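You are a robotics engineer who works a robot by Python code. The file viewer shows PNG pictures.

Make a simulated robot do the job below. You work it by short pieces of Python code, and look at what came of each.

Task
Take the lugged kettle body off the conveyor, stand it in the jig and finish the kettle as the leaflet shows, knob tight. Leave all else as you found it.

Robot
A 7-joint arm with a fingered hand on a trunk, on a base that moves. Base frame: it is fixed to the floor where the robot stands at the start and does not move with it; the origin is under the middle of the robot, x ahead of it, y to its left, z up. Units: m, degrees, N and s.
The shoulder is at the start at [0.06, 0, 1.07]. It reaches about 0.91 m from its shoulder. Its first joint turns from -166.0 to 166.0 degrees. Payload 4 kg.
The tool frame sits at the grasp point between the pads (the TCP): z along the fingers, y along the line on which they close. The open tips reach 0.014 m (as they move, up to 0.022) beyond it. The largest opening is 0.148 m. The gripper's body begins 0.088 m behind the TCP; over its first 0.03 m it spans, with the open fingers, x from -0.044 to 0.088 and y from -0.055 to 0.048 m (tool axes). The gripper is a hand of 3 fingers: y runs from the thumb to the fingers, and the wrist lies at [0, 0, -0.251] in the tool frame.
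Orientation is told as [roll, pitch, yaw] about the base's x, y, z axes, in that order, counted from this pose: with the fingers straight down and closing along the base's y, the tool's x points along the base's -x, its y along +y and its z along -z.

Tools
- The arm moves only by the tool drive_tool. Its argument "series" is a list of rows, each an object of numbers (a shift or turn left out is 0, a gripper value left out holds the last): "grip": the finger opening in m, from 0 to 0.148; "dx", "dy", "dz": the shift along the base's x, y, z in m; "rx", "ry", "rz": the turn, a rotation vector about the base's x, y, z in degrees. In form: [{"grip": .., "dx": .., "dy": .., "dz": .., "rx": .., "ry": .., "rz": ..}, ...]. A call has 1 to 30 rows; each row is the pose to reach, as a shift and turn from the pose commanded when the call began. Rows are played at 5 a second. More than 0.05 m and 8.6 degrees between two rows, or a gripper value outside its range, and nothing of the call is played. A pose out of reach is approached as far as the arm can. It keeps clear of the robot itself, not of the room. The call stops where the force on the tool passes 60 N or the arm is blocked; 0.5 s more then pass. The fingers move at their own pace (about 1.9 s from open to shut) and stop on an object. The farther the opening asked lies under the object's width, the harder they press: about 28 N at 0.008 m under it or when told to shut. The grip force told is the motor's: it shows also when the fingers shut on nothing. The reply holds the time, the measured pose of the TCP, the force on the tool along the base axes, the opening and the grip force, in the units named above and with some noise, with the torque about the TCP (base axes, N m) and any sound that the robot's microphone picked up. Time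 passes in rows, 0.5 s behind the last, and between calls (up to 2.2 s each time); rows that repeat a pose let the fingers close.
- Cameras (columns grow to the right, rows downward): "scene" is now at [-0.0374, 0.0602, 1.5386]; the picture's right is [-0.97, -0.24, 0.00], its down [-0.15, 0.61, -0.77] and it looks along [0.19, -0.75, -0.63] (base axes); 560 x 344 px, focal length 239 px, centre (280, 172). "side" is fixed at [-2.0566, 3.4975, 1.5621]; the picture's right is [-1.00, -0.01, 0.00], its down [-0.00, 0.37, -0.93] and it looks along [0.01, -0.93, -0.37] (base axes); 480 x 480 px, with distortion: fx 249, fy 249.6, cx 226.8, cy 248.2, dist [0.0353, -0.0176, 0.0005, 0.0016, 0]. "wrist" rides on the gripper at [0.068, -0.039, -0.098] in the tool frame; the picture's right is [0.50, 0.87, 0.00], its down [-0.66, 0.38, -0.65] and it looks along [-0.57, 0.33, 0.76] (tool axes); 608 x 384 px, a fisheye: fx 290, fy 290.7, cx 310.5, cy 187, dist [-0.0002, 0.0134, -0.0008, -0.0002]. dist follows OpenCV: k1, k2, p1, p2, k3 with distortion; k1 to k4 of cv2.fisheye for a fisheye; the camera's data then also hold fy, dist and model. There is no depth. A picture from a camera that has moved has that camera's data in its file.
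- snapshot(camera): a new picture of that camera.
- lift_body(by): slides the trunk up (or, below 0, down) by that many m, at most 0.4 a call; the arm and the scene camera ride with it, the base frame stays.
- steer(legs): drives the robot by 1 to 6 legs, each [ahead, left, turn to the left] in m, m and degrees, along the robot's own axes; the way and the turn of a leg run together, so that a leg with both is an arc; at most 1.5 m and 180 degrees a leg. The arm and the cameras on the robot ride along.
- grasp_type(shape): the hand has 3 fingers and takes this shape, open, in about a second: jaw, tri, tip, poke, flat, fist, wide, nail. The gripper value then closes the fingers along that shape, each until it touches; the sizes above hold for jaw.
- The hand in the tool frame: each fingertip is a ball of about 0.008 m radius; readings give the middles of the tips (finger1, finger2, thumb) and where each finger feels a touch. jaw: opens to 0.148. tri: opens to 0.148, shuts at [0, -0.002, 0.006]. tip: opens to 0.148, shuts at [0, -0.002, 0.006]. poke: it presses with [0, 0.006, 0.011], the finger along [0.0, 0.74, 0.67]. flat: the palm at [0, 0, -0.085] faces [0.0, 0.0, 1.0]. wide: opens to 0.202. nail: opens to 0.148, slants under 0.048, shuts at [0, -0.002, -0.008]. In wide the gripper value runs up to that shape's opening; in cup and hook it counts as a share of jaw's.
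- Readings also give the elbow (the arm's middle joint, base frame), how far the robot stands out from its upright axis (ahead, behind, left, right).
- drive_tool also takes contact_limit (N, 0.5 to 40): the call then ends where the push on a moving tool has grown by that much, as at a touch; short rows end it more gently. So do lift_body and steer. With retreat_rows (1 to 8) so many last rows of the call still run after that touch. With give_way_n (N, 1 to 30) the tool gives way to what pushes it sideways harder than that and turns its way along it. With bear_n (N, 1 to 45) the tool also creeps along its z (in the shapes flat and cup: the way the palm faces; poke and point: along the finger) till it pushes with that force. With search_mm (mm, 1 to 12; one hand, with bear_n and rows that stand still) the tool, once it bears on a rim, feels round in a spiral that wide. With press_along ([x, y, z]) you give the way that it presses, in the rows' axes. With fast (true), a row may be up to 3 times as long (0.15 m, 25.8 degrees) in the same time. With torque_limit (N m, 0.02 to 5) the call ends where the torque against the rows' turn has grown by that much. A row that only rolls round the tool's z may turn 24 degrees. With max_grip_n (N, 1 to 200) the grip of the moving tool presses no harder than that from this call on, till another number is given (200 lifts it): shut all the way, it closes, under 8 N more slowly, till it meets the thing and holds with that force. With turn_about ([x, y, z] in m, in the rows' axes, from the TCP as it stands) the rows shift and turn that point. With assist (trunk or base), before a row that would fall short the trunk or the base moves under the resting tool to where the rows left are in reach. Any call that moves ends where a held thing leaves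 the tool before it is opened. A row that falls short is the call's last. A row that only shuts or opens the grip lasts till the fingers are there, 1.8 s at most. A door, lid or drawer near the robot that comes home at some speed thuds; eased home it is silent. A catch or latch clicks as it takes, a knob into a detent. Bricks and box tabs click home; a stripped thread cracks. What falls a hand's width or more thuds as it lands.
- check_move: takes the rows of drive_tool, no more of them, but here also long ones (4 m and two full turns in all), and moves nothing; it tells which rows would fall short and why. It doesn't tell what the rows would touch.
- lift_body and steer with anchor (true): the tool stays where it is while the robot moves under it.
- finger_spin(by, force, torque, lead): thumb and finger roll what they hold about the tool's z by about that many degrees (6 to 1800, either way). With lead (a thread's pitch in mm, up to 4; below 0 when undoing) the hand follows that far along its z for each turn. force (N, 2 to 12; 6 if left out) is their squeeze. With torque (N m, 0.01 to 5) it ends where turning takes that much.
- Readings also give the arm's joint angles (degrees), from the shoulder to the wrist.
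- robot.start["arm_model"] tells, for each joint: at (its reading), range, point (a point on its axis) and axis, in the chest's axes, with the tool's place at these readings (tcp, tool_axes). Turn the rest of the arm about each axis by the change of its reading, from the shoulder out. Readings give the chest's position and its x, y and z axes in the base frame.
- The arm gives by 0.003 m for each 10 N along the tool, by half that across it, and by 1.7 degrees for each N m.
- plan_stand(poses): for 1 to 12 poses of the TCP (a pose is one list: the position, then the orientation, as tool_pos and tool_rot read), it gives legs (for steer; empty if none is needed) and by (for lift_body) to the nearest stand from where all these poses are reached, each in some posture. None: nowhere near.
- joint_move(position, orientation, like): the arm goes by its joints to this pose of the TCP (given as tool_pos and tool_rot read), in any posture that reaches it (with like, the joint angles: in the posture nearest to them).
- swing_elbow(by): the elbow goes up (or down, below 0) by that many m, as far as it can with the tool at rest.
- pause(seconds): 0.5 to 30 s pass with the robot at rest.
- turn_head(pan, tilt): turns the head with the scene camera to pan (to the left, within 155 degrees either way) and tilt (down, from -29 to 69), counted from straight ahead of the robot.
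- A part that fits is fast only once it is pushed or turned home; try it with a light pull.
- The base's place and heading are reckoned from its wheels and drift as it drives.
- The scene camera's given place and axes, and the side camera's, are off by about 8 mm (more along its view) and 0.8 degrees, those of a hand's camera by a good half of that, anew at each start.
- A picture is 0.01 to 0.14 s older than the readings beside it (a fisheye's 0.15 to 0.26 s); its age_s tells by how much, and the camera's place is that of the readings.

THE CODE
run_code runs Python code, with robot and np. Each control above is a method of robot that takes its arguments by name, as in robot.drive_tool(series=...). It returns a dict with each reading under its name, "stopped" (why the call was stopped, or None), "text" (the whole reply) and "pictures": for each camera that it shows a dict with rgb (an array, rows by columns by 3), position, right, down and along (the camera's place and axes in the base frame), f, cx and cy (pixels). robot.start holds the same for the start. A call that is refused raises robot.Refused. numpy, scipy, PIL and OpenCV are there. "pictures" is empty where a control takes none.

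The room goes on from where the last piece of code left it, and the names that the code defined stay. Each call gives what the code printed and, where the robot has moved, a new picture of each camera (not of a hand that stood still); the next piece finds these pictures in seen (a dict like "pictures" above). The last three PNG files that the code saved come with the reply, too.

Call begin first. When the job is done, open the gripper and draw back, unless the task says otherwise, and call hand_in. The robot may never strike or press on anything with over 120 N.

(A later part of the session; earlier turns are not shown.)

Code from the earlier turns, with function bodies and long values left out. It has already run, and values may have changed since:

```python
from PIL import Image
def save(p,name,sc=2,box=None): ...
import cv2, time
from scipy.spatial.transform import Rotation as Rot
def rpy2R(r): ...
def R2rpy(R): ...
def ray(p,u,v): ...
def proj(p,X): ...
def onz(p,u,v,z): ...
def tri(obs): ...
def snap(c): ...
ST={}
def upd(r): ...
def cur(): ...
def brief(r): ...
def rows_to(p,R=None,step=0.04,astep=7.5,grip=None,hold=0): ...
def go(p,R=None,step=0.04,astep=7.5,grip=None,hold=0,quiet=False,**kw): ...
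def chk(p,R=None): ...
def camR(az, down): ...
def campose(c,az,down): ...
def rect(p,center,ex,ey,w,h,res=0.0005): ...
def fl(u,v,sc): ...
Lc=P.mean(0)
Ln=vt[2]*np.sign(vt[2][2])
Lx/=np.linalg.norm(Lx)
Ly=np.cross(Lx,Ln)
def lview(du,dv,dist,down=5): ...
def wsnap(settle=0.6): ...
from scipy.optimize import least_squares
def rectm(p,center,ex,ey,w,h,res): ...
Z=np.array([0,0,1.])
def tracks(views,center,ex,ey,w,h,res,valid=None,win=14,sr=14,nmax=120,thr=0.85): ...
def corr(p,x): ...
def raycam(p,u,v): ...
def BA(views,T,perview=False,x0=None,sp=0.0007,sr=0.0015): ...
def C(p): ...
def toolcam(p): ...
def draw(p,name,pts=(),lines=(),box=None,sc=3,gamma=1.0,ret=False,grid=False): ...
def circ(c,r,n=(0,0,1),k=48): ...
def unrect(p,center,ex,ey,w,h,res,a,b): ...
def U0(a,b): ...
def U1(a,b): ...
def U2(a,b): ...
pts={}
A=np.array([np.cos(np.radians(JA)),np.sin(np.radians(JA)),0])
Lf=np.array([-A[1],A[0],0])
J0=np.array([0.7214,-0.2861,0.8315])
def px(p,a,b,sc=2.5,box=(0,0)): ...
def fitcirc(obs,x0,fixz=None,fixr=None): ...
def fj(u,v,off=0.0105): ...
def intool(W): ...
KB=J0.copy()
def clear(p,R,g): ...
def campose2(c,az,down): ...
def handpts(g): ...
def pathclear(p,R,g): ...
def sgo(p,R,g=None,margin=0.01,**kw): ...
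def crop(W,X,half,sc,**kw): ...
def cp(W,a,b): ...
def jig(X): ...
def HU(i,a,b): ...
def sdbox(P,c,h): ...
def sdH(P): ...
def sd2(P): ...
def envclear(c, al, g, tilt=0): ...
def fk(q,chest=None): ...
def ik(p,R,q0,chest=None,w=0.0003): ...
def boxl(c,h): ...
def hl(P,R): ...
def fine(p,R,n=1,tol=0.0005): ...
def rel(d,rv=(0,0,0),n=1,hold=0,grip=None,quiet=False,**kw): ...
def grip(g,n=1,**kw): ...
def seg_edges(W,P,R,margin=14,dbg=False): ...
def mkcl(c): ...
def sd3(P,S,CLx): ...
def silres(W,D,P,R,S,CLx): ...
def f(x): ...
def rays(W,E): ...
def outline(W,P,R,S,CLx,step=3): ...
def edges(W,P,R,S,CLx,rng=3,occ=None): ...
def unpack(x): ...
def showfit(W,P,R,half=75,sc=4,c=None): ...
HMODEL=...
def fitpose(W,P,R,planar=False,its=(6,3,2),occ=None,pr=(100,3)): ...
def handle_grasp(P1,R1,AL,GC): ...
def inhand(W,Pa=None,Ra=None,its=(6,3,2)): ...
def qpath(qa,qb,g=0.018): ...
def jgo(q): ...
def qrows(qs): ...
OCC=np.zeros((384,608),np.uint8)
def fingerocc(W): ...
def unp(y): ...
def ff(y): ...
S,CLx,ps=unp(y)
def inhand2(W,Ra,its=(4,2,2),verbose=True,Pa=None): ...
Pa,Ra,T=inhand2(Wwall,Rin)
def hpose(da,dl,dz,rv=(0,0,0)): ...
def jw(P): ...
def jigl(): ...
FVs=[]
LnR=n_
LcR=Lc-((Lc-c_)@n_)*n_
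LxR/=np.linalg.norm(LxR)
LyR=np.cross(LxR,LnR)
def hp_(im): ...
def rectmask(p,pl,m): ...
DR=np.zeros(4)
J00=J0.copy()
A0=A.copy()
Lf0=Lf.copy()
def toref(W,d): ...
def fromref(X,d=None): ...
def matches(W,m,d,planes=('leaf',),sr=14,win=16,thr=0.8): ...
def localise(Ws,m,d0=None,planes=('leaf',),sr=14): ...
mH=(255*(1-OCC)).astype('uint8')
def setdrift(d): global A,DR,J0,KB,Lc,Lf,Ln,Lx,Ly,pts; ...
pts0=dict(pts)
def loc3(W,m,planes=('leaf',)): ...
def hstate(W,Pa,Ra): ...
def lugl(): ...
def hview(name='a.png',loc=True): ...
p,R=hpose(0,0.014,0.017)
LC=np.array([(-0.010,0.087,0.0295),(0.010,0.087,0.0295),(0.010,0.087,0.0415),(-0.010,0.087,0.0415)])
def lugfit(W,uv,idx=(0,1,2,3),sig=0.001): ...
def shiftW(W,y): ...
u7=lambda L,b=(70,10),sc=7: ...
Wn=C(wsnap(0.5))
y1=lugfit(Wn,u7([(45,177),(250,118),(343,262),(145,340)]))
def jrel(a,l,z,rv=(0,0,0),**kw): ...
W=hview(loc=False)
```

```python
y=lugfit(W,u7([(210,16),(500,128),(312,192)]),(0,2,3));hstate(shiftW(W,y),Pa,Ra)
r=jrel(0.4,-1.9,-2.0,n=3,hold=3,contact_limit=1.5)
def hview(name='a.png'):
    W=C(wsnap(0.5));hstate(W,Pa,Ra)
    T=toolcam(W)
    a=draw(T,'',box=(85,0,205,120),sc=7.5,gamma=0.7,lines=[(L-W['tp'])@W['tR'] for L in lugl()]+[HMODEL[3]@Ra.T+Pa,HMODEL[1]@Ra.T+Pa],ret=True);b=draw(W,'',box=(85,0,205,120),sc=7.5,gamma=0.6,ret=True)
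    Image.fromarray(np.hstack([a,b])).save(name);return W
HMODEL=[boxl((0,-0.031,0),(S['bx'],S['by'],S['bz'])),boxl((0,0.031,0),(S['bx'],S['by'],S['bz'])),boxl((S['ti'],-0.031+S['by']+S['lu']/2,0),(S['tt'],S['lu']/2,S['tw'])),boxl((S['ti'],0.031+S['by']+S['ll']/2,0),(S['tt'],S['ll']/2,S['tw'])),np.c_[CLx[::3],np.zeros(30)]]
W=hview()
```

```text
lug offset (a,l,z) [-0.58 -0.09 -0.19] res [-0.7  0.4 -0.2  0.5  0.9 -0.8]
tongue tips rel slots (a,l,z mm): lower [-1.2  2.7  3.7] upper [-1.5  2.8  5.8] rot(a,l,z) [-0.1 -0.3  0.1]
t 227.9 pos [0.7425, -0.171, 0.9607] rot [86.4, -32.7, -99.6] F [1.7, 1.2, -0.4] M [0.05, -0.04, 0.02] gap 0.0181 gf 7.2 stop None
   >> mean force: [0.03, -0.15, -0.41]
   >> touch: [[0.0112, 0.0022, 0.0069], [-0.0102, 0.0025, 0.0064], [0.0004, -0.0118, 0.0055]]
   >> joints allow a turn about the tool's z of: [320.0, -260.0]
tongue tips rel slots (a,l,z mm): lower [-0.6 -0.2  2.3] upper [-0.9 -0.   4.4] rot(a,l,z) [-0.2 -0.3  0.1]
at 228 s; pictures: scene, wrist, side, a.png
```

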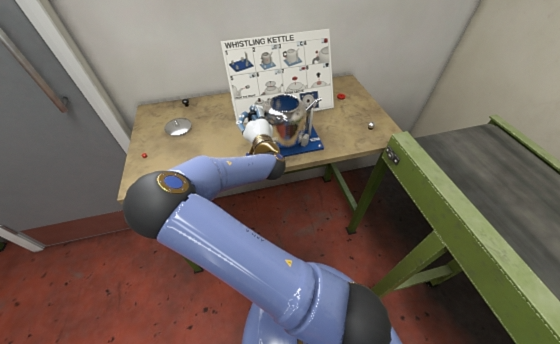

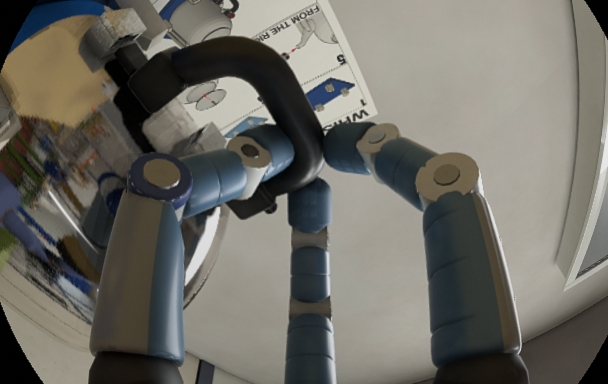

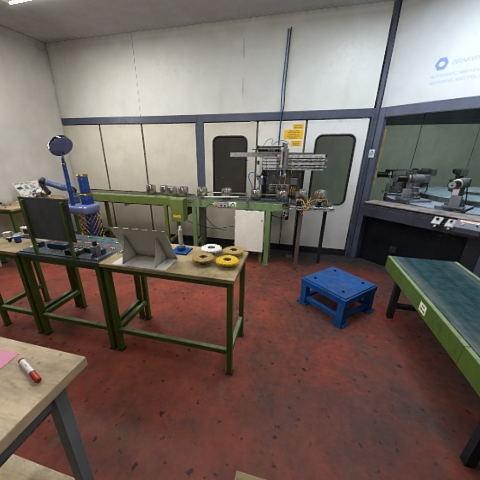

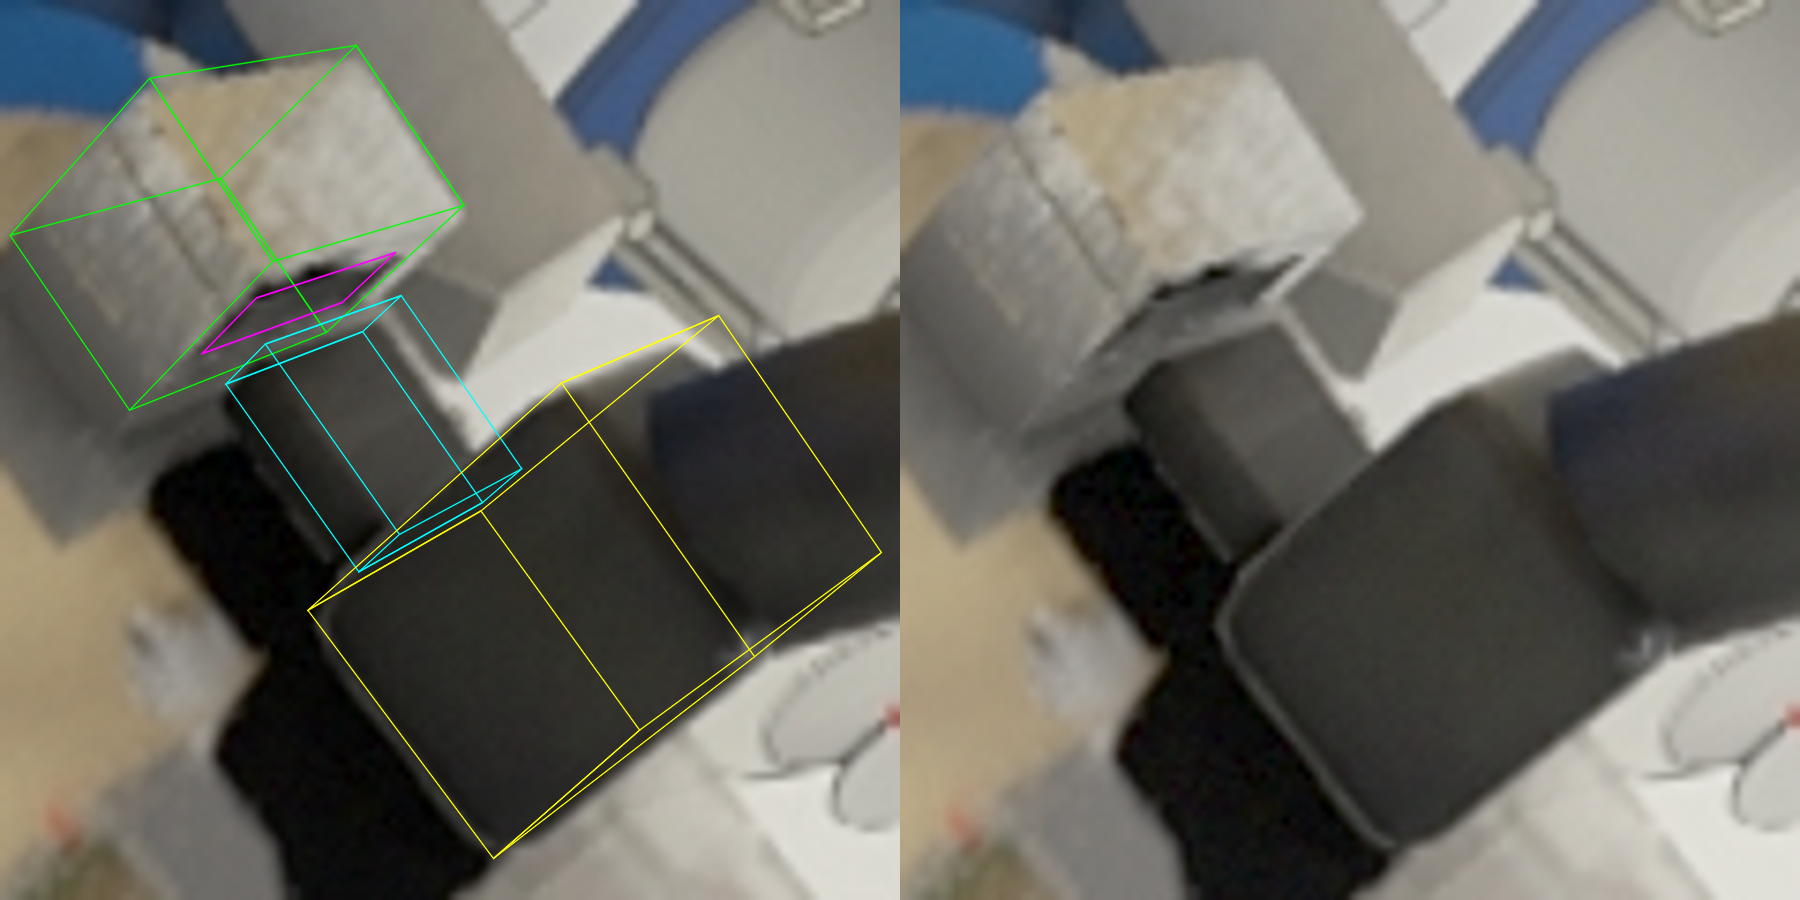

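```python
jrel(0.5,0.6,0,n=1,hold=1,quiet=True)
r=jrel(0,0,-5.0,n=10,hold=3,contact_limit=1.5)
W=hview()
```

```text
t 230.8 pos [0.7426, -0.1709, 0.9591] rot [86.4, -32.7, -99.6] F [0.1, 1.0, 1.7] M [-0.01, 0.01, -0.02] gap 0.0181 gf 7.3 stop stopped in row 7: the force on the tool changed by as much as was asked; the commanded pose now lies on the row's line, as far along as the tool got
   >> touch: [[0.0115, 0.0015, 0.0067], [-0.0102, 0.0028, 0.006], [0.0006, -0.0119, 0.0065]]
   >> joints allow a turn about the tool's z of: [320.0, -260.0]
   >> stopped in row 7: the force on the tool changed by as much as was asked; the commanded pose now lies on the row's line, as far along as the tool got
tongue tips rel slots (a,l,z mm): lower [-0.2 -0.1  0.1] upper [-0.5  0.1  2.2] rot(a,l,z) [-0.2 -0.3  0.1]
at 231 s; pictures: scene, wrist, side, a.png
```

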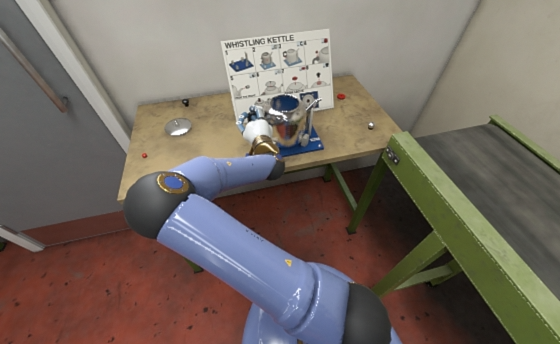

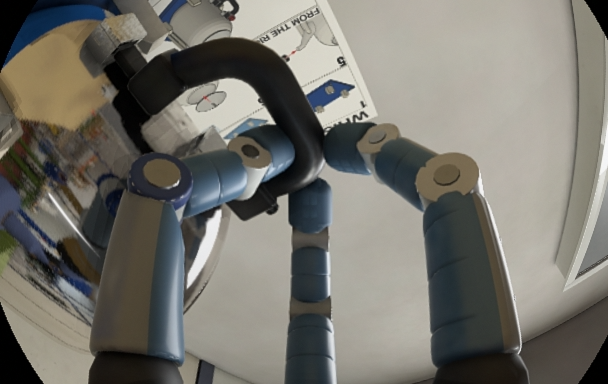

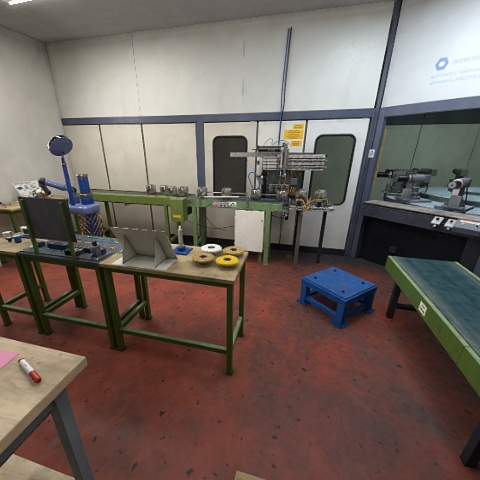

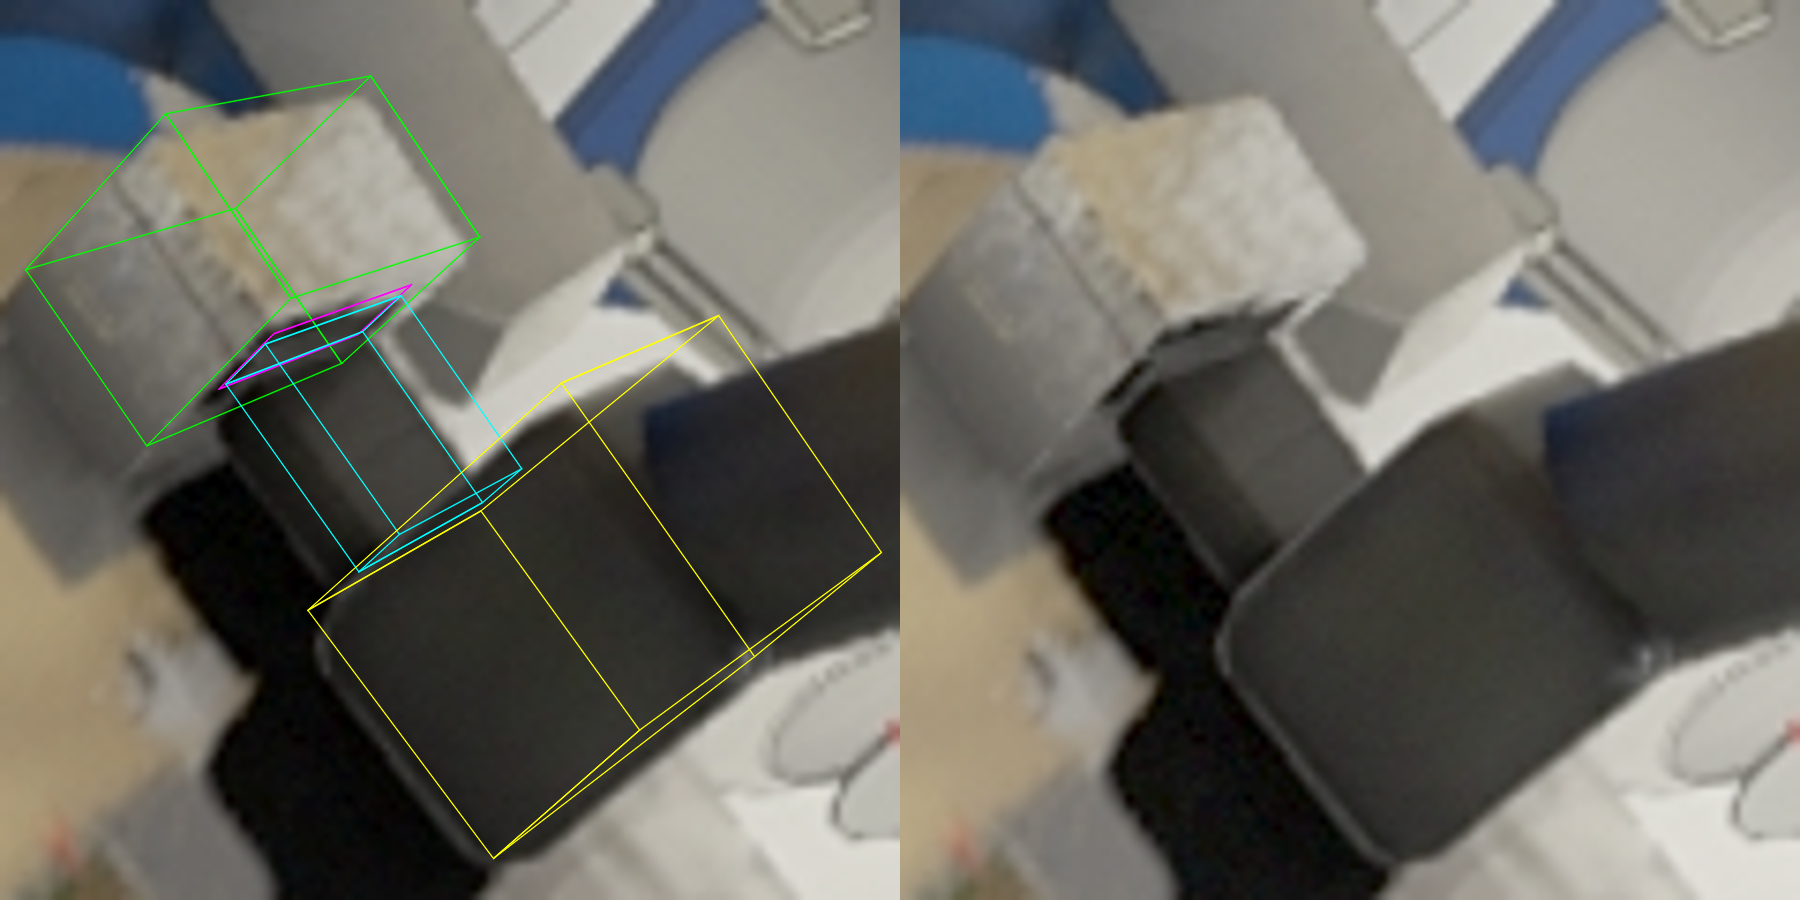

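```python
r=upd(robot.pause(seconds=1.5));brief(r)
W=C(wsnap(0.5));T=toolcam(W)
draw(T,'a.png',box=(70,0,350,240),sc=5,gamma=0.6,lines=[(L-W['tp'])@W['tR'] for L in jigl()[:2]]+hl(Pa,Ra)[:4])
draw(T,'b.png',box=(70,0,350,240),sc=5,gamma=0.6)
save(snap('scene'),'c.png',10,(220,85,330,165))
```

```text
t 232.8 pos [0.7426, -0.1708, 0.9591] rot [86.4, -32.7, -99.6] F [-0.4, 0.9, 0.5] M [-0.01, -0.02, -0.01] gap 0.0169 gf 7.1 stop None
   >> mean force: [0.08, 0.57, 0.82]
   >> touch: [[0.0108, 0.0024, 0.0065], [-0.0101, 0.0034, 0.0057], [-0.0001, -0.0124, 0.0061]]
at 233 s; pictures: scene, wrist, side, a.png, b.png, c.png
```

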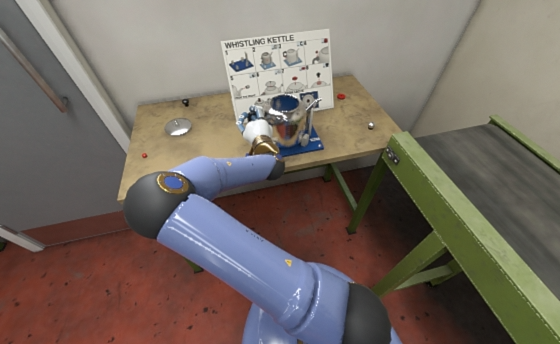

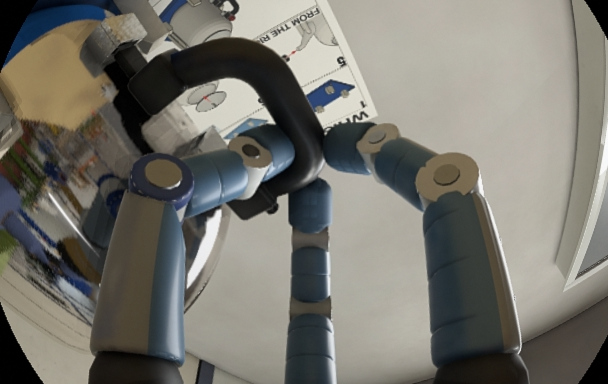

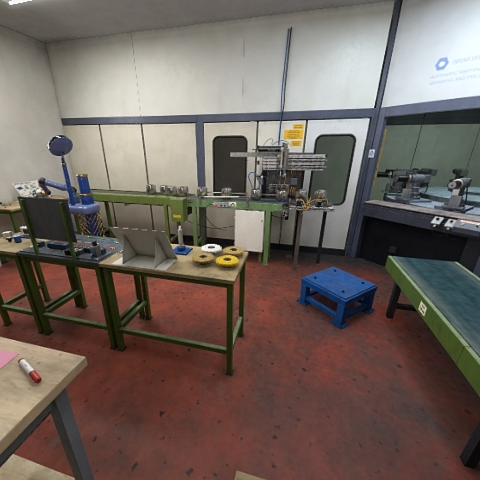

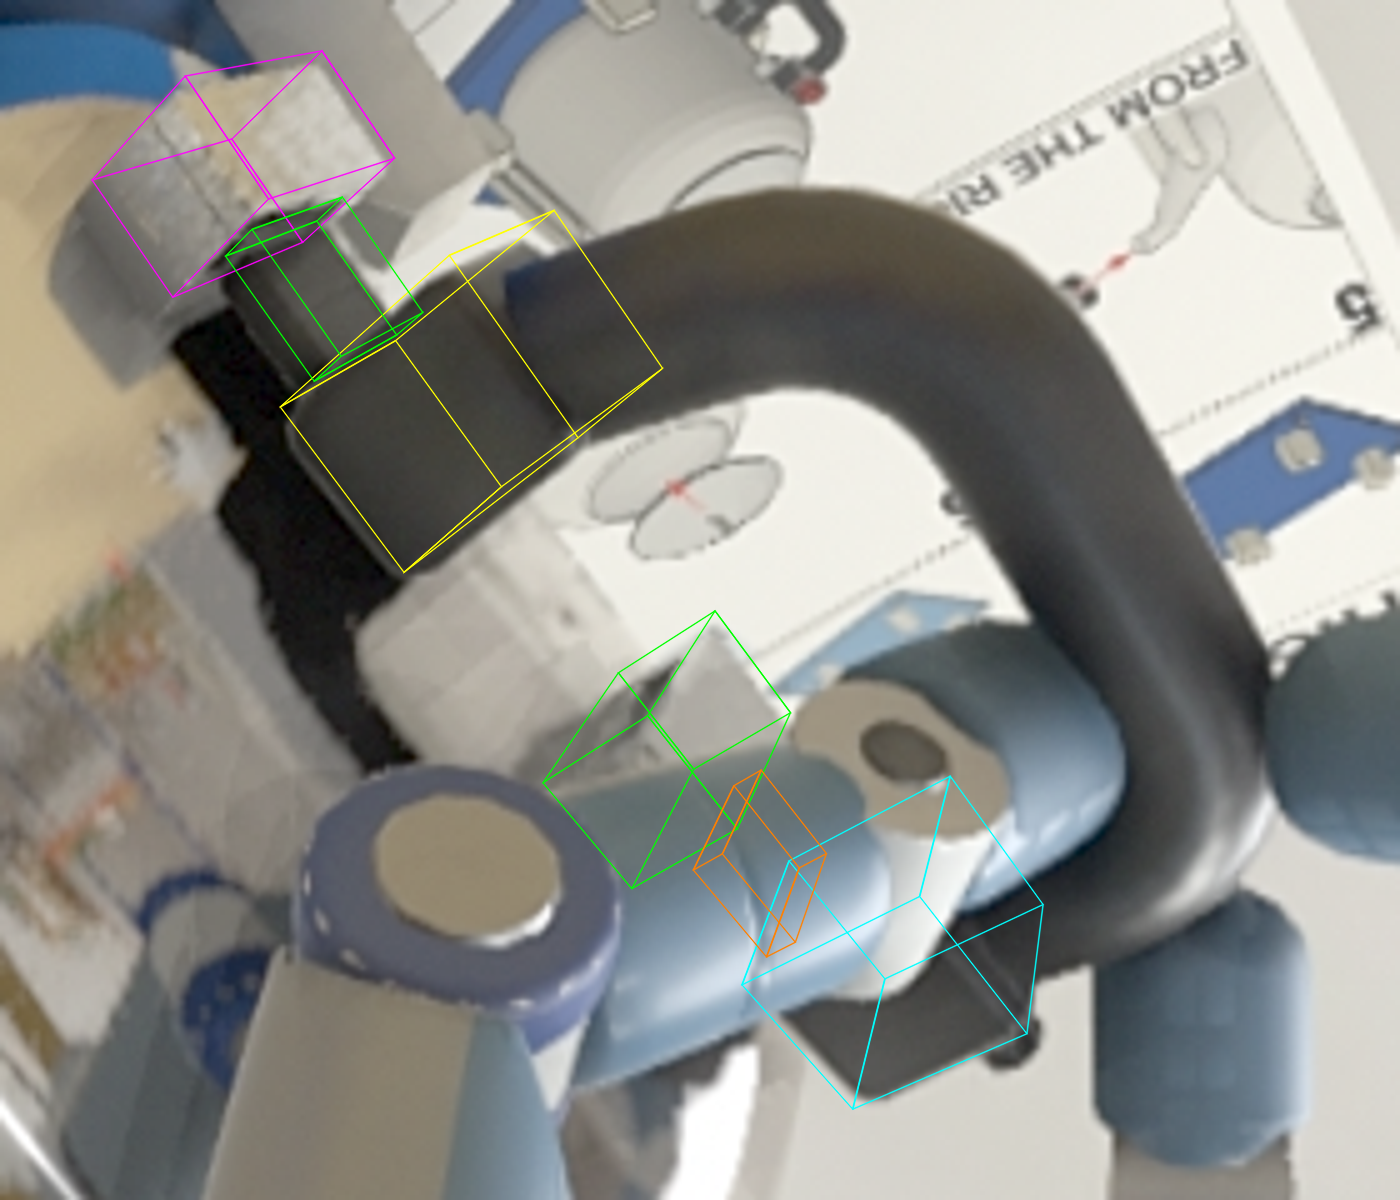

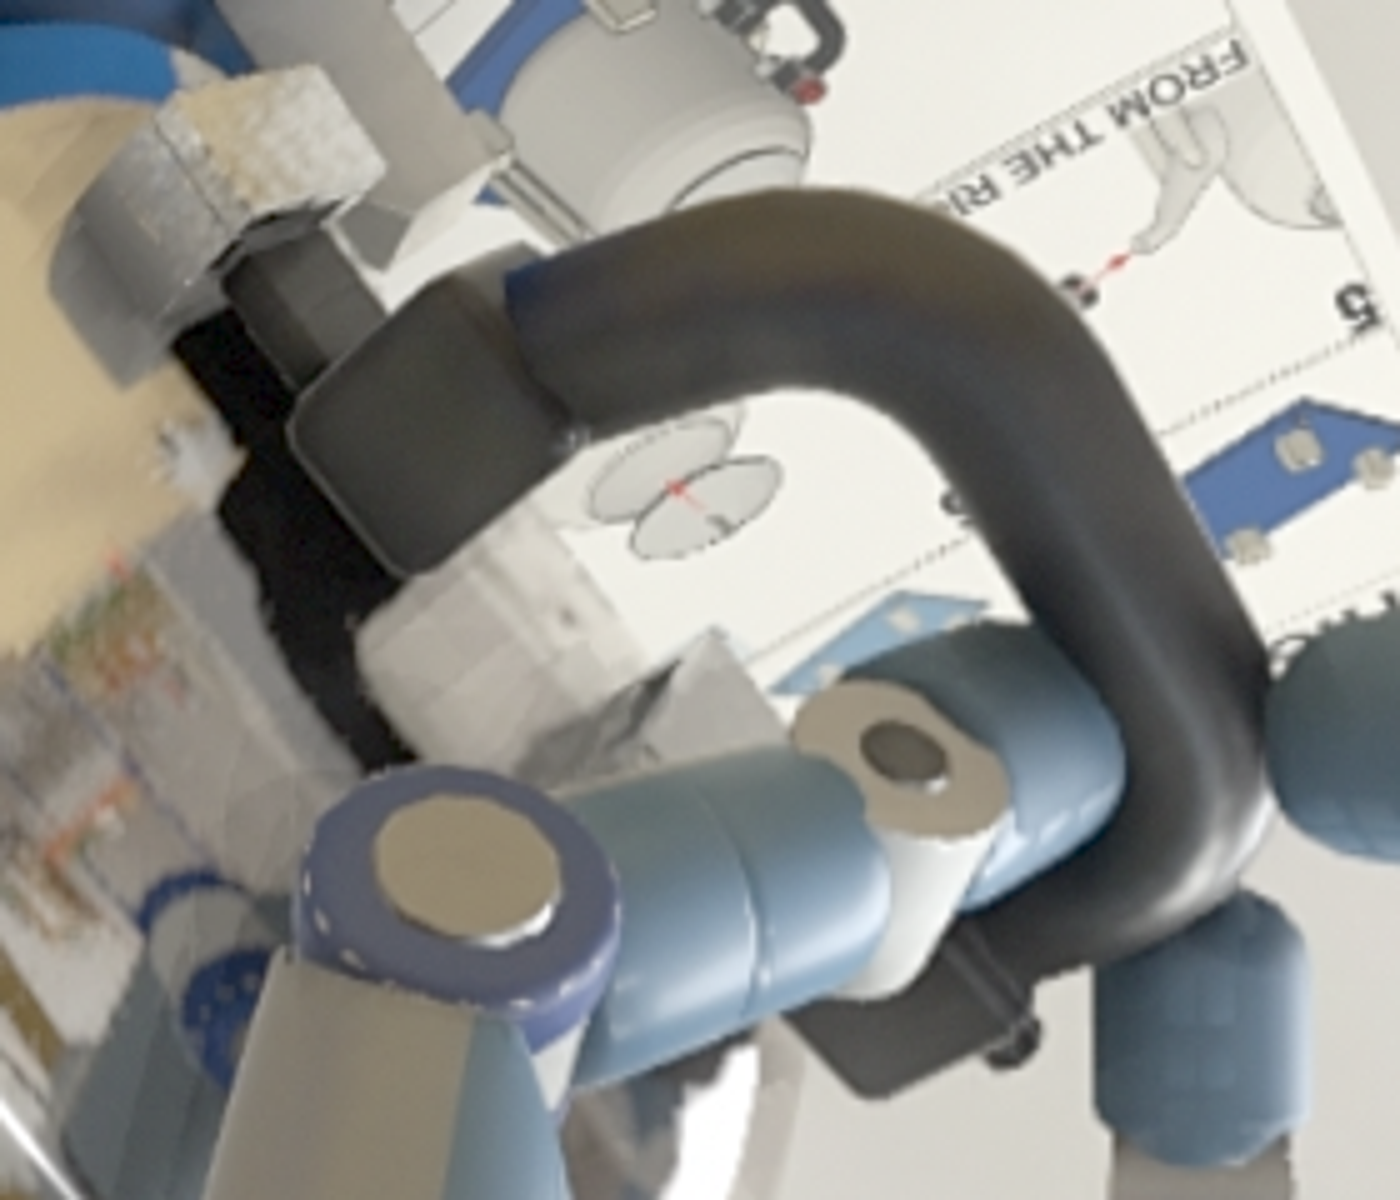

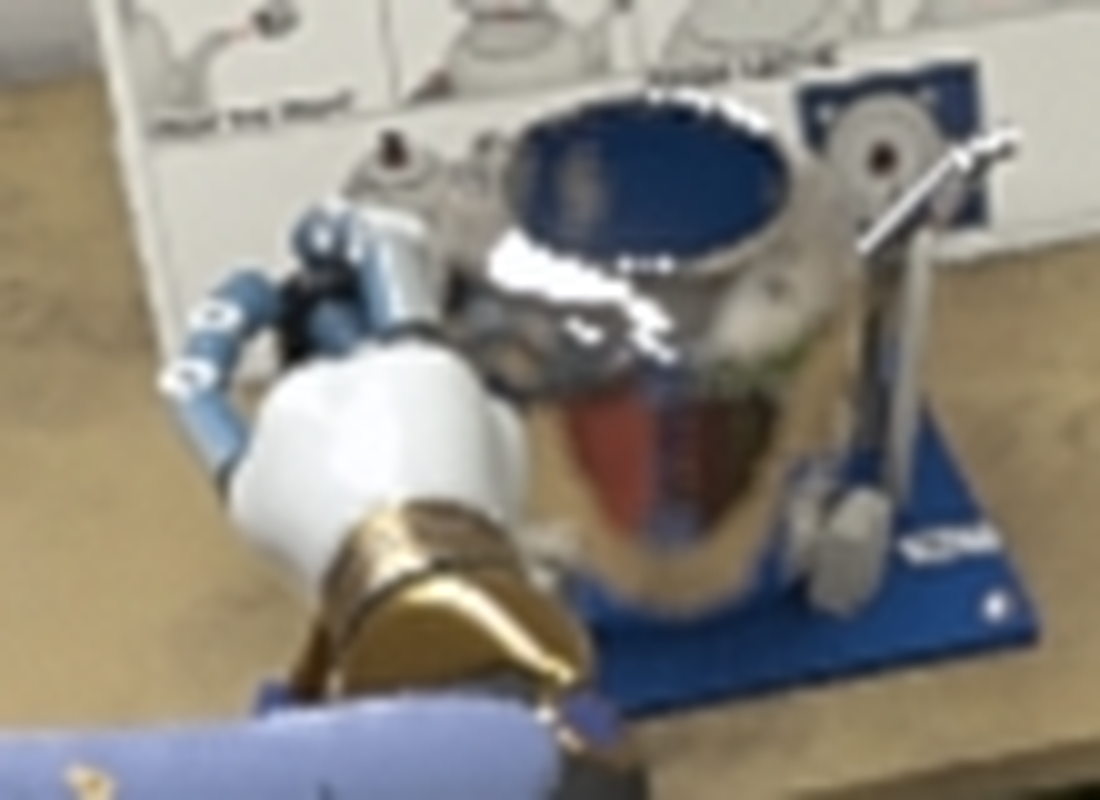

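```python
OCC0=OCC.copy()
OCC=OCC0.copy();cv2.fillPoly(OCC,[np.array([(60,20),(118,50),(132,78),(154,116),(150,160),(60,160)])],1)
for nm,Wq in (('FV1',FVs[1]),('Wn',Wn),('now',W)):
    Pq,Rq,T=inhand2(Wq,Ra);hstate(Wq,Pq,Rq)
y=lugfit(W,u7([(158,130),(360,95),(467,252)],(85,0),7.5),(0,1,2));hstate(shiftW(W,y),Pq,Rq)
Image.fromarray(showfit(T,Pq,Rq,130,5)).save('a.png')
```

```text
n 141 med 0.09 centre [-30.4 -32.9  -0.6] rot [ 3.1  3.3 -3.4] rt 0.23
tongue tips rel slots (a,l,z mm): lower [-0.5 41.3  6.1] upper [ 0.1 41.3  8.3] rot(a,l,z) [ 0.   0.6 -0.1]
n 144 med 0.08 centre [-30.3 -33.1  -0.7] rot [ 3.3  4.  -4.3] rt 0.28
tongue tips rel slots (a,l,z mm): lower [-0.3 13.7  3.7] upper [-0.3 14.9  5.8] rot(a,l,z) [-1.1 -0.  -0.7]
n 137 med 0.09 centre [-30.1 -32.8  -0.7] rot [ 2.7  3.5 -4.7] rt 0.23
tongue tips rel slots (a,l,z mm): lower [-1.6 -1.7  1.1] upper [-1.   0.   3.2] rot(a,l,z) [-1.6  0.5 -0.4]
lug offset (a,l,z) [ 0.4  -1.25  0.21] res [-0.3  0.3  0.1 -0.4  0.3  0. ]
tongue tips rel slots (a,l,z mm): lower [-2.  -0.5  0.9] upper [-1.4  1.3  3. ] rot(a,l,z) [-1.6  0.5 -0.4]
at 233 s; pictures: a.png
```

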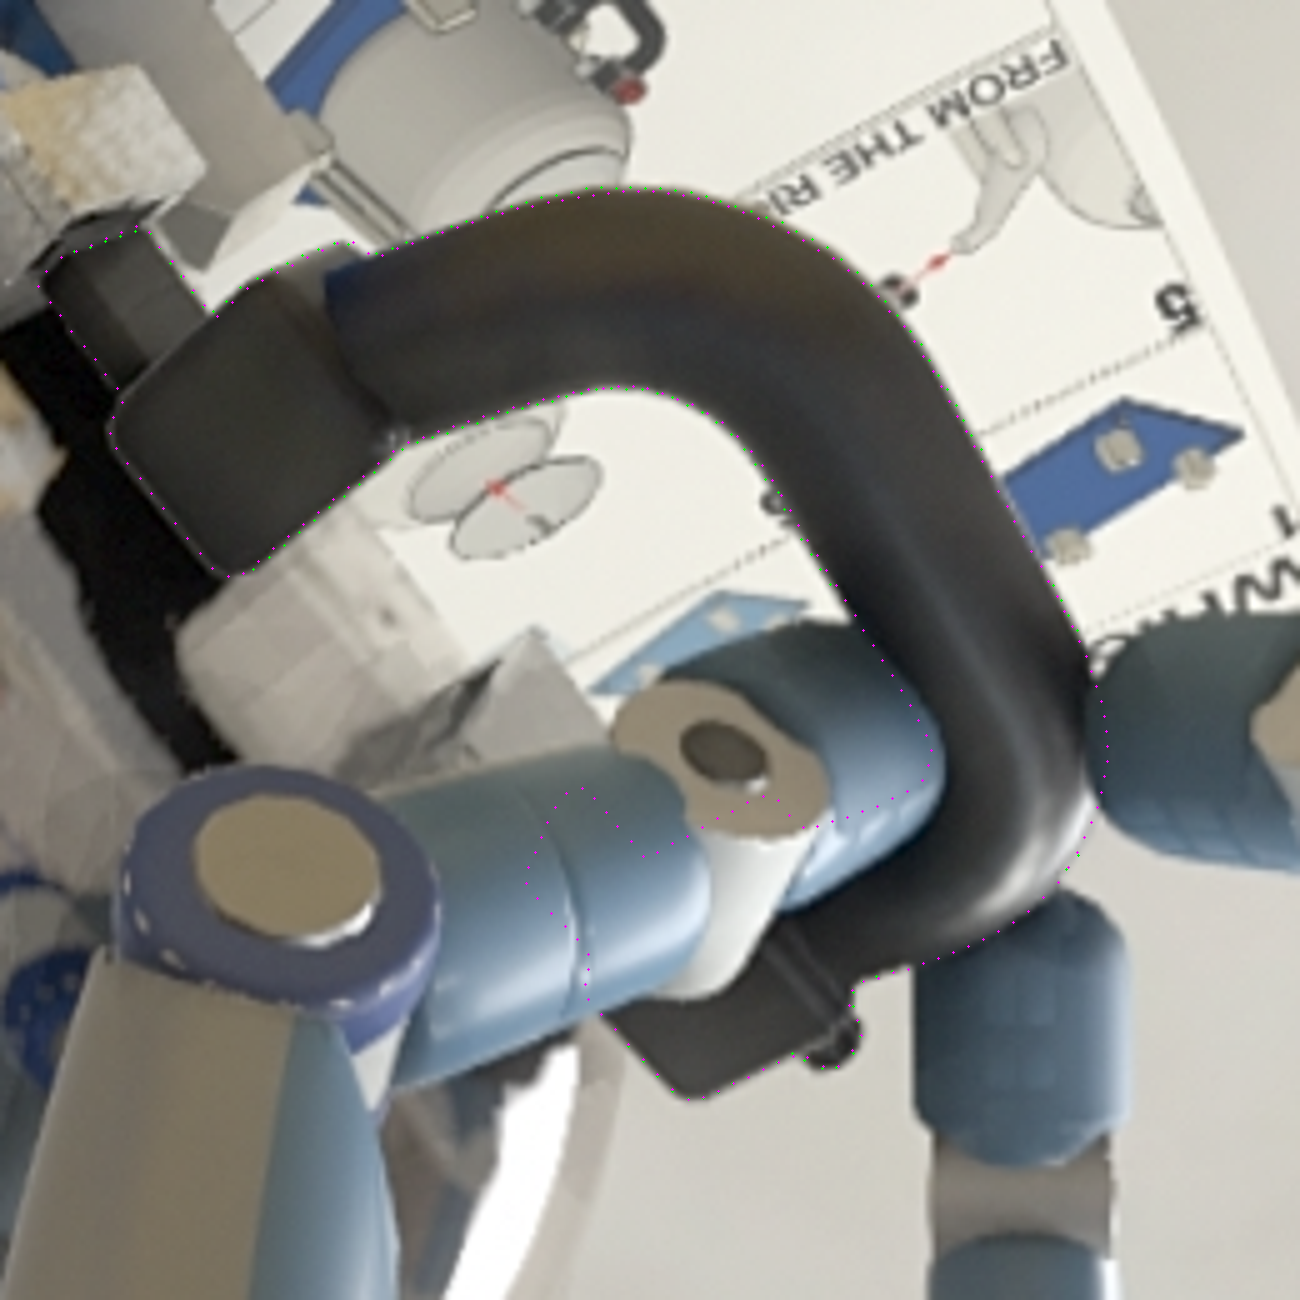

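```python
jrel(1.2,-0.3,3.2,rv=(1.1,0,0.4),n=2,hold=3)
def hview(name='a.png'):
    global Pa,Ra
    W=C(wsnap(0.5));Pa,Ra,T=inhand2(W,Ra,its=(3,2));hstate(W,Pa,Ra)
    a=draw(T,'',box=(85,0,205,120),sc=7.5,gamma=0.7,lines=[(L-W['tp'])@W['tR'] for L in lugl()]+[HMODEL[3]@Ra.T+Pa],ret=True);b=draw(W,'',box=(85,0,205,120),sc=7.5,gamma=0.6,ret=True)
    Image.fromarray(np.hstack([a,b])).save(name);return W
W=hview()
```

```text
t 234.4 pos [0.7431, -0.1722, 0.9615] rot [86.0, -31.9, -99.3] F [0.6, 0.2, -0.5] M [0.06, 0.02, 0.01] gap 0.017 gf 7.5 stop None
   >> mean force: [0.06, 0.21, -0.67]
   >> touch: [[0.0105, 0.0021, 0.0078], [-0.0105, 0.0025, 0.0056], [0.0002, -0.0119, 0.0074]]
   >> joints allow a turn about the tool's z of: [320.0, -260.0]
n 147 med 0.09 centre [-30.4 -33.1  -0.7] rot [ 3.9  2.7 -3.9] rt 0.24
tongue tips rel slots (a,l,z mm): lower [1.4 0.5 2.4] upper [1.  0.2 4.5] rot(a,l,z) [ 0.2 -0.3  0.5]
at 235 s; pictures: scene, wrist, side, a.png
```

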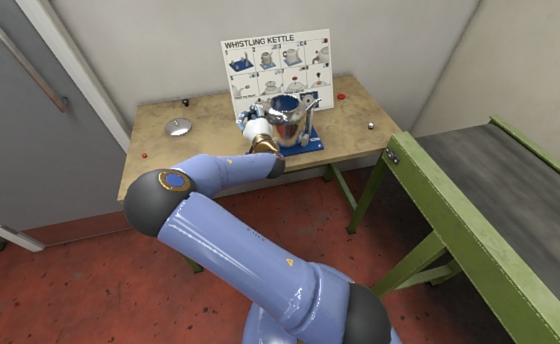

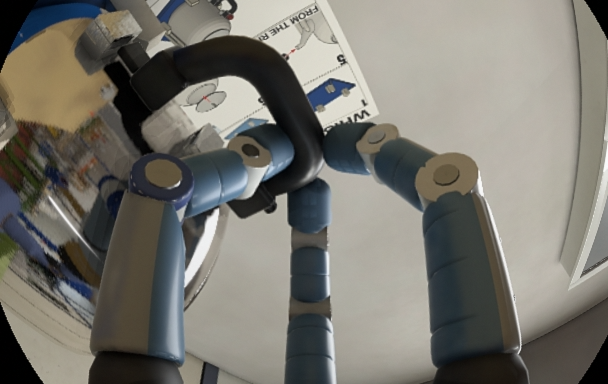

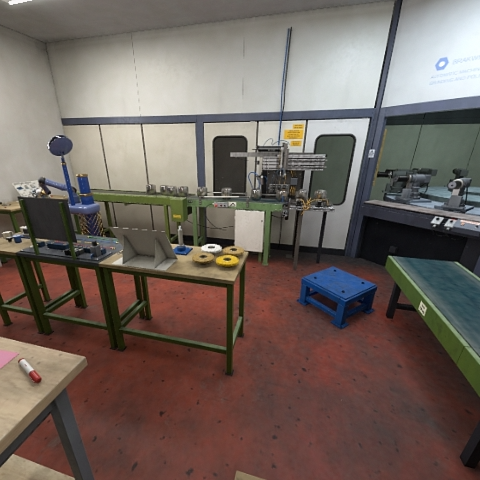

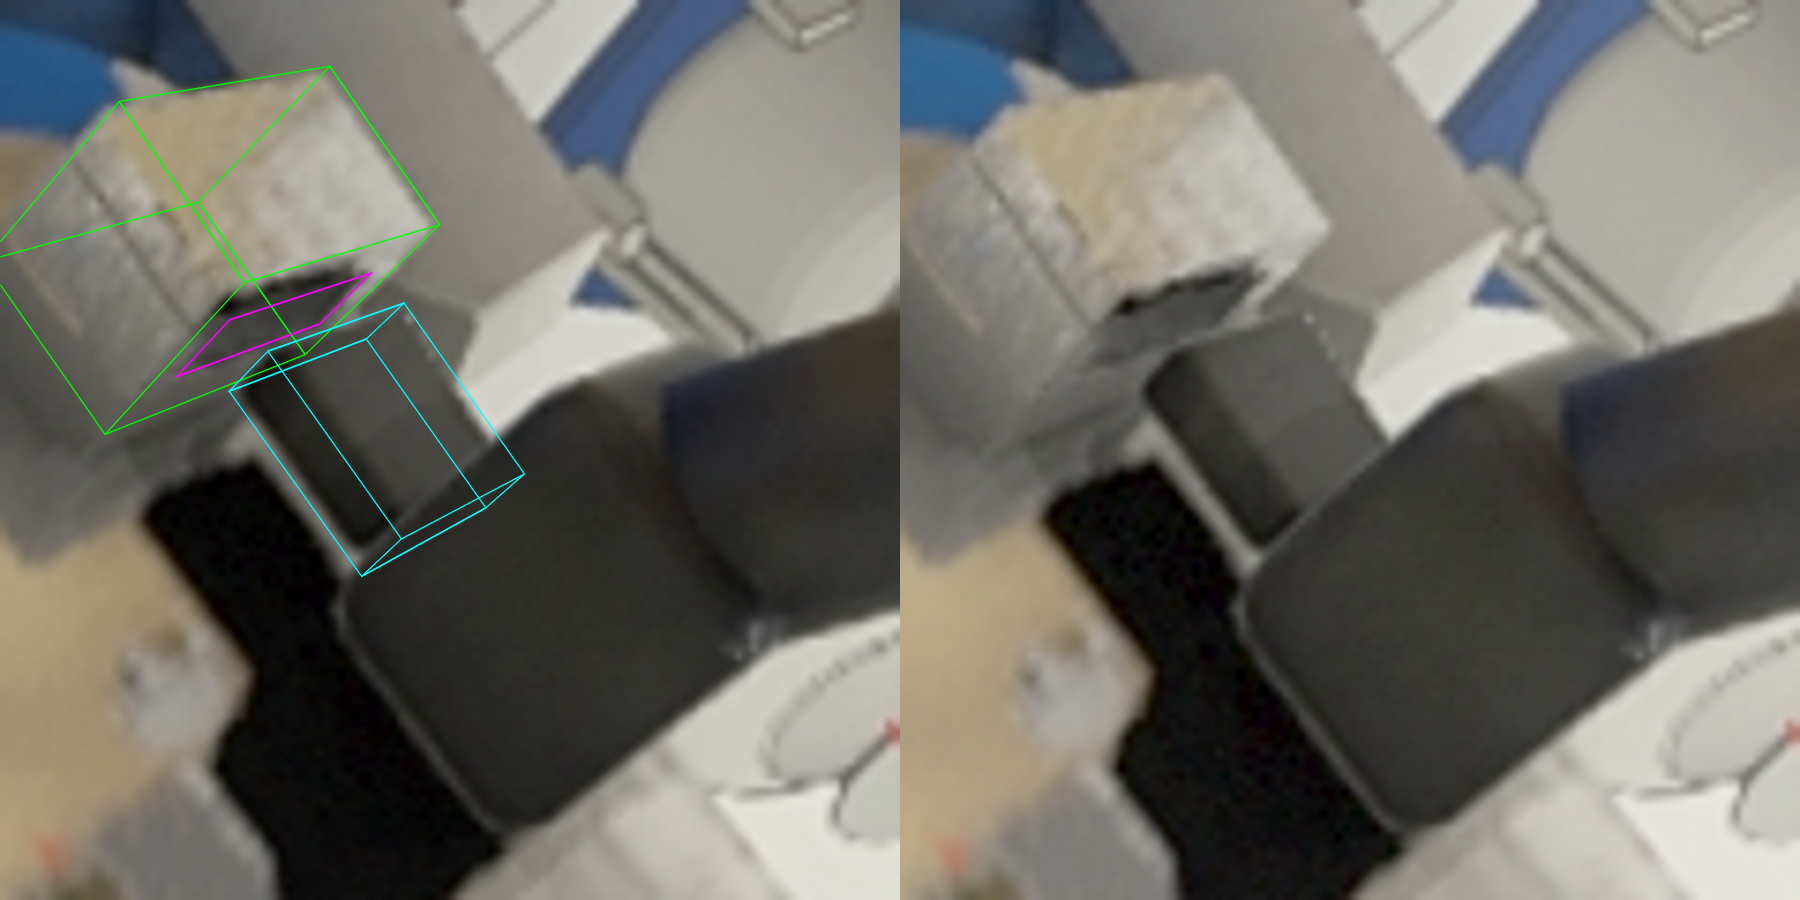

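```python
jrel(-0.9,-0.3,0,n=1,hold=1,quiet=True)
r=jrel(0,0,-6.0,n=12,hold=3,contact_limit=1.8)
W=hview();brief(ST)
```

```text
t 237.4 pos [0.7421, -0.1709, 0.9594] rot [86.1, -31.9, -99.3] F [0.5, 0.8, 0.6] M [-0.03, -0.02, 0.0] gap 0.0169 gf 7.2 stop stopped in row 7: the force on the tool changed by as much as was asked; the commanded pose now lies on the row's line, as far along as the tool got
   >> touch: [[0.011, 0.0018, 0.0068], [-0.01, 0.003, 0.0063], [0.0003, -0.0118, 0.0075]]
   >> joints allow a turn about the tool's z of: [320.0, -260.0]
   >> stopped in row 7: the force on the tool changed by as much as was asked; the commanded pose now lies on the row's line, as far along as the tool got
n 140 med 0.09 centre [-30.2 -32.9  -0.7] rot [ 3.7  3.1 -4.5] rt 0.22
tongue tips rel slots (a,l,z mm): lower [-0.1 -0.3  1.4] upper [-0.3  0.2  3.5] rot(a,l,z) [-0.5 -0.2  0.1]
t 237.9 pos [0.7421, -0.1709, 0.9594] rot [86.1, -31.9, -99.3] F [0.0, 1.0, 0.3] M [0.02, 0.0, 0.03] gap 0.0169 gf 6.9 stop None
   >> mean force: [-0.22, 0.59, 0.68]
   >> touch: [[0.0118, 0.002, 0.0075], [-0.0108, 0.0033, 0.0064], [0.0001, -0.0127, 0.007]]
at 238 s; pictures: scene, wrist, side, a.png
```

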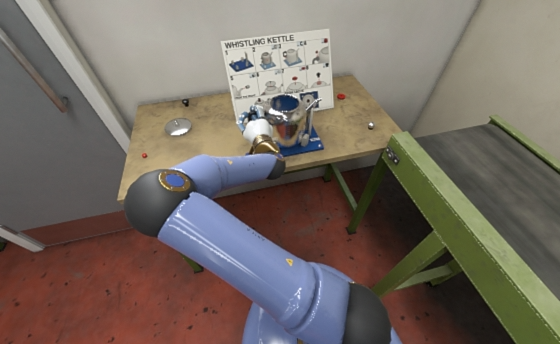

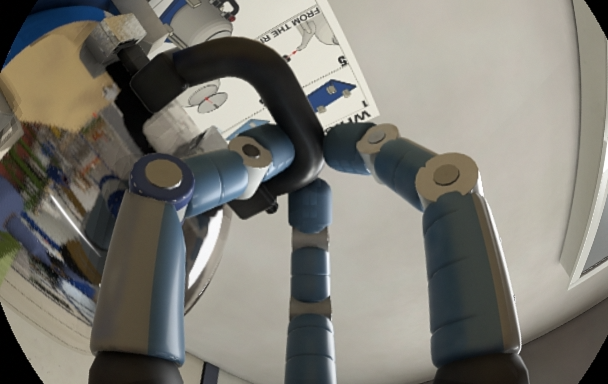

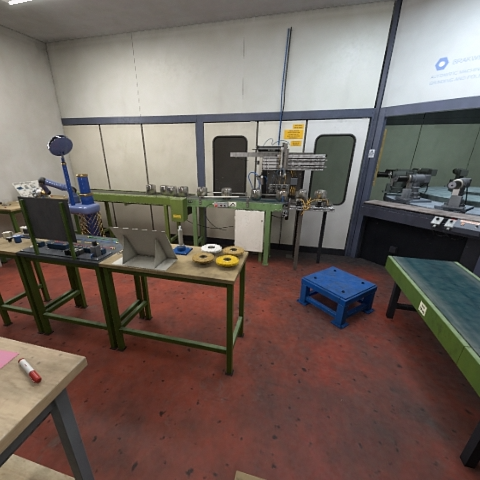

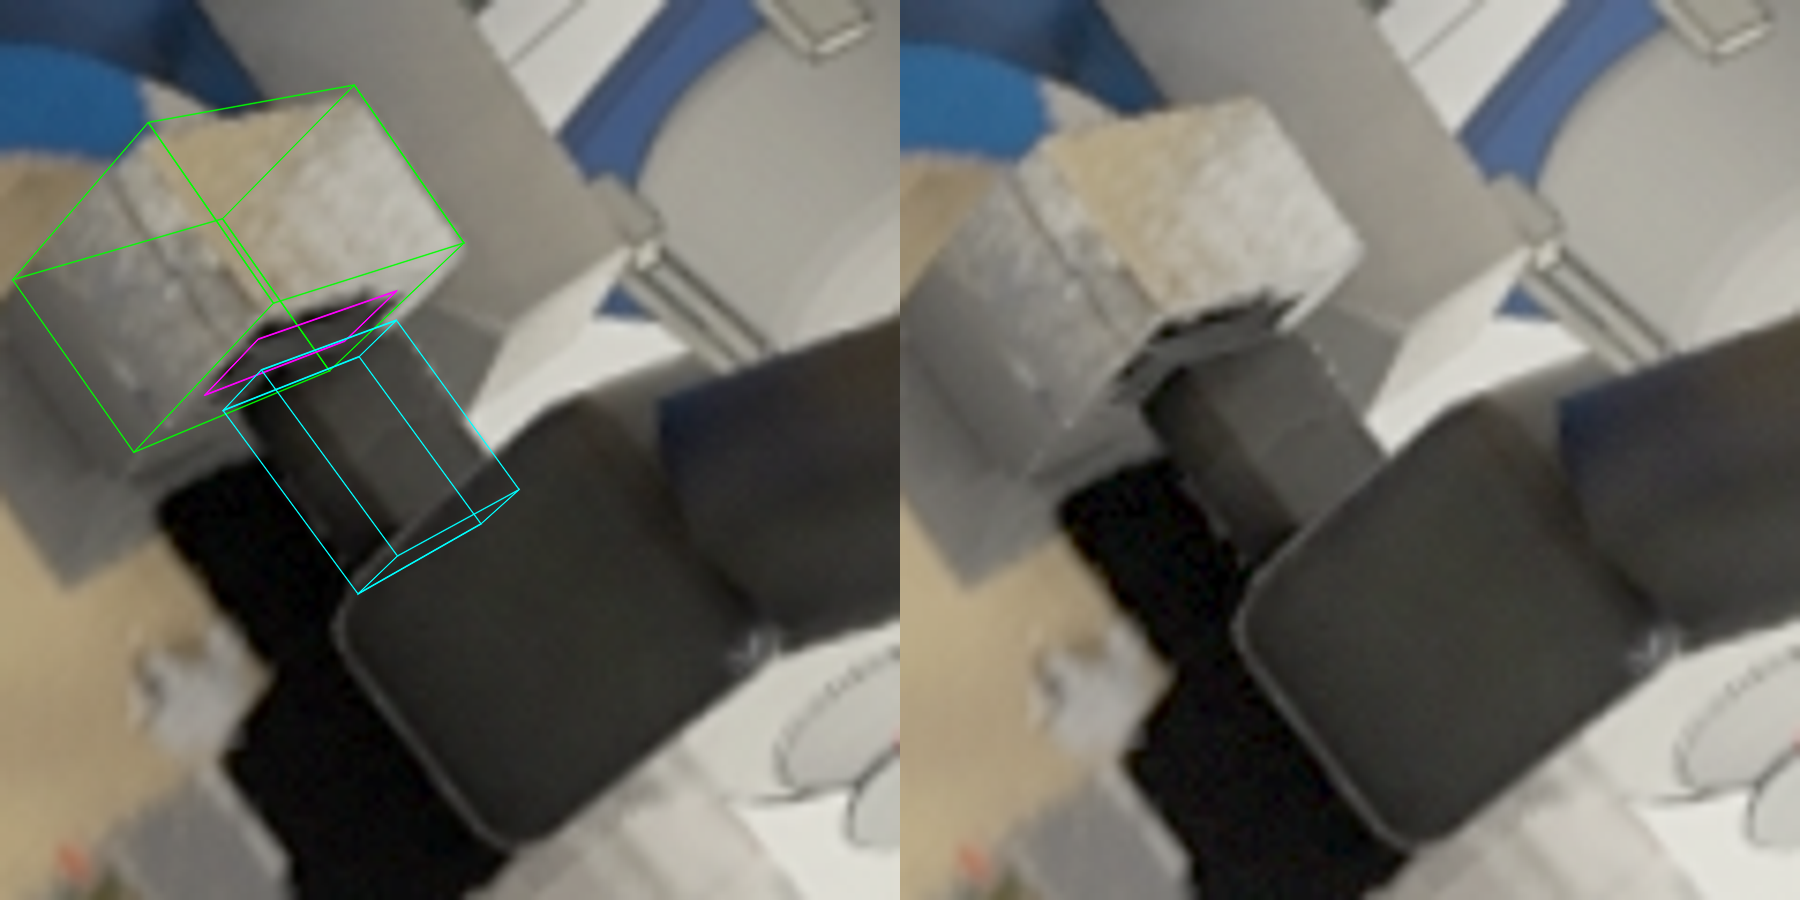

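```python
def mirror(W,X,rad=0.075):
    o=W['position'];out=[]
    for x_ in np.atleast_2d(X):
        th=np.radians(np.linspace(-60,60,4001));Q=J0[:2]+rad*(np.outer(np.cos(th),Lf[:2])+np.outer(np.sin(th),A[:2]))
        d1=np.linalg.norm(Q-o[:2],axis=1);d2=np.linalg.norm(Q-x_[:2],axis=1);i=(d1+d2).argmin()
        out.append([*Q[i],o[2]+(x_[2]-o[2])*d1[i]/(d1[i]+d2[i])])
    return np.array(out)
HP=W['tp']+W['tR']@Pa;HR=W['tR']@Ra
tg_=HMODEL[3]@HR.T+HP;bl_=HMODEL[1]@HR.T+HP;los=tg_.mean(0)-W['position'];los/=np.linalg.norm(los)
ims=[draw(W,'',box=(75,0,175,130),sc=6,gamma=0.55,lines=[mirror(W,lugl()[0]),mirror(W,tg_+los*sft),mirror(W,bl_+los*sft)],ret=True) for sft in(-0.003,0,0.003)]
Image.fromarray(np.hstack(ims)).save('a.png')
Ms=[];Fs=[]
for i in range(8):
    r=robot.pause(seconds=0.5);Ms.append(r['moment']);Fs.append(r['force'])
print(np.mean(Ms,0)@np.stack([A,Lf,Z],1),np.mean(Fs,0)@np.stack([A,Lf,Z],1))
```

```text
[ 0.0034 -0.0081  0.0025] [0.013  0.3913 0.5   ]
at 242 s; pictures: scene, wrist, side, a.png
```

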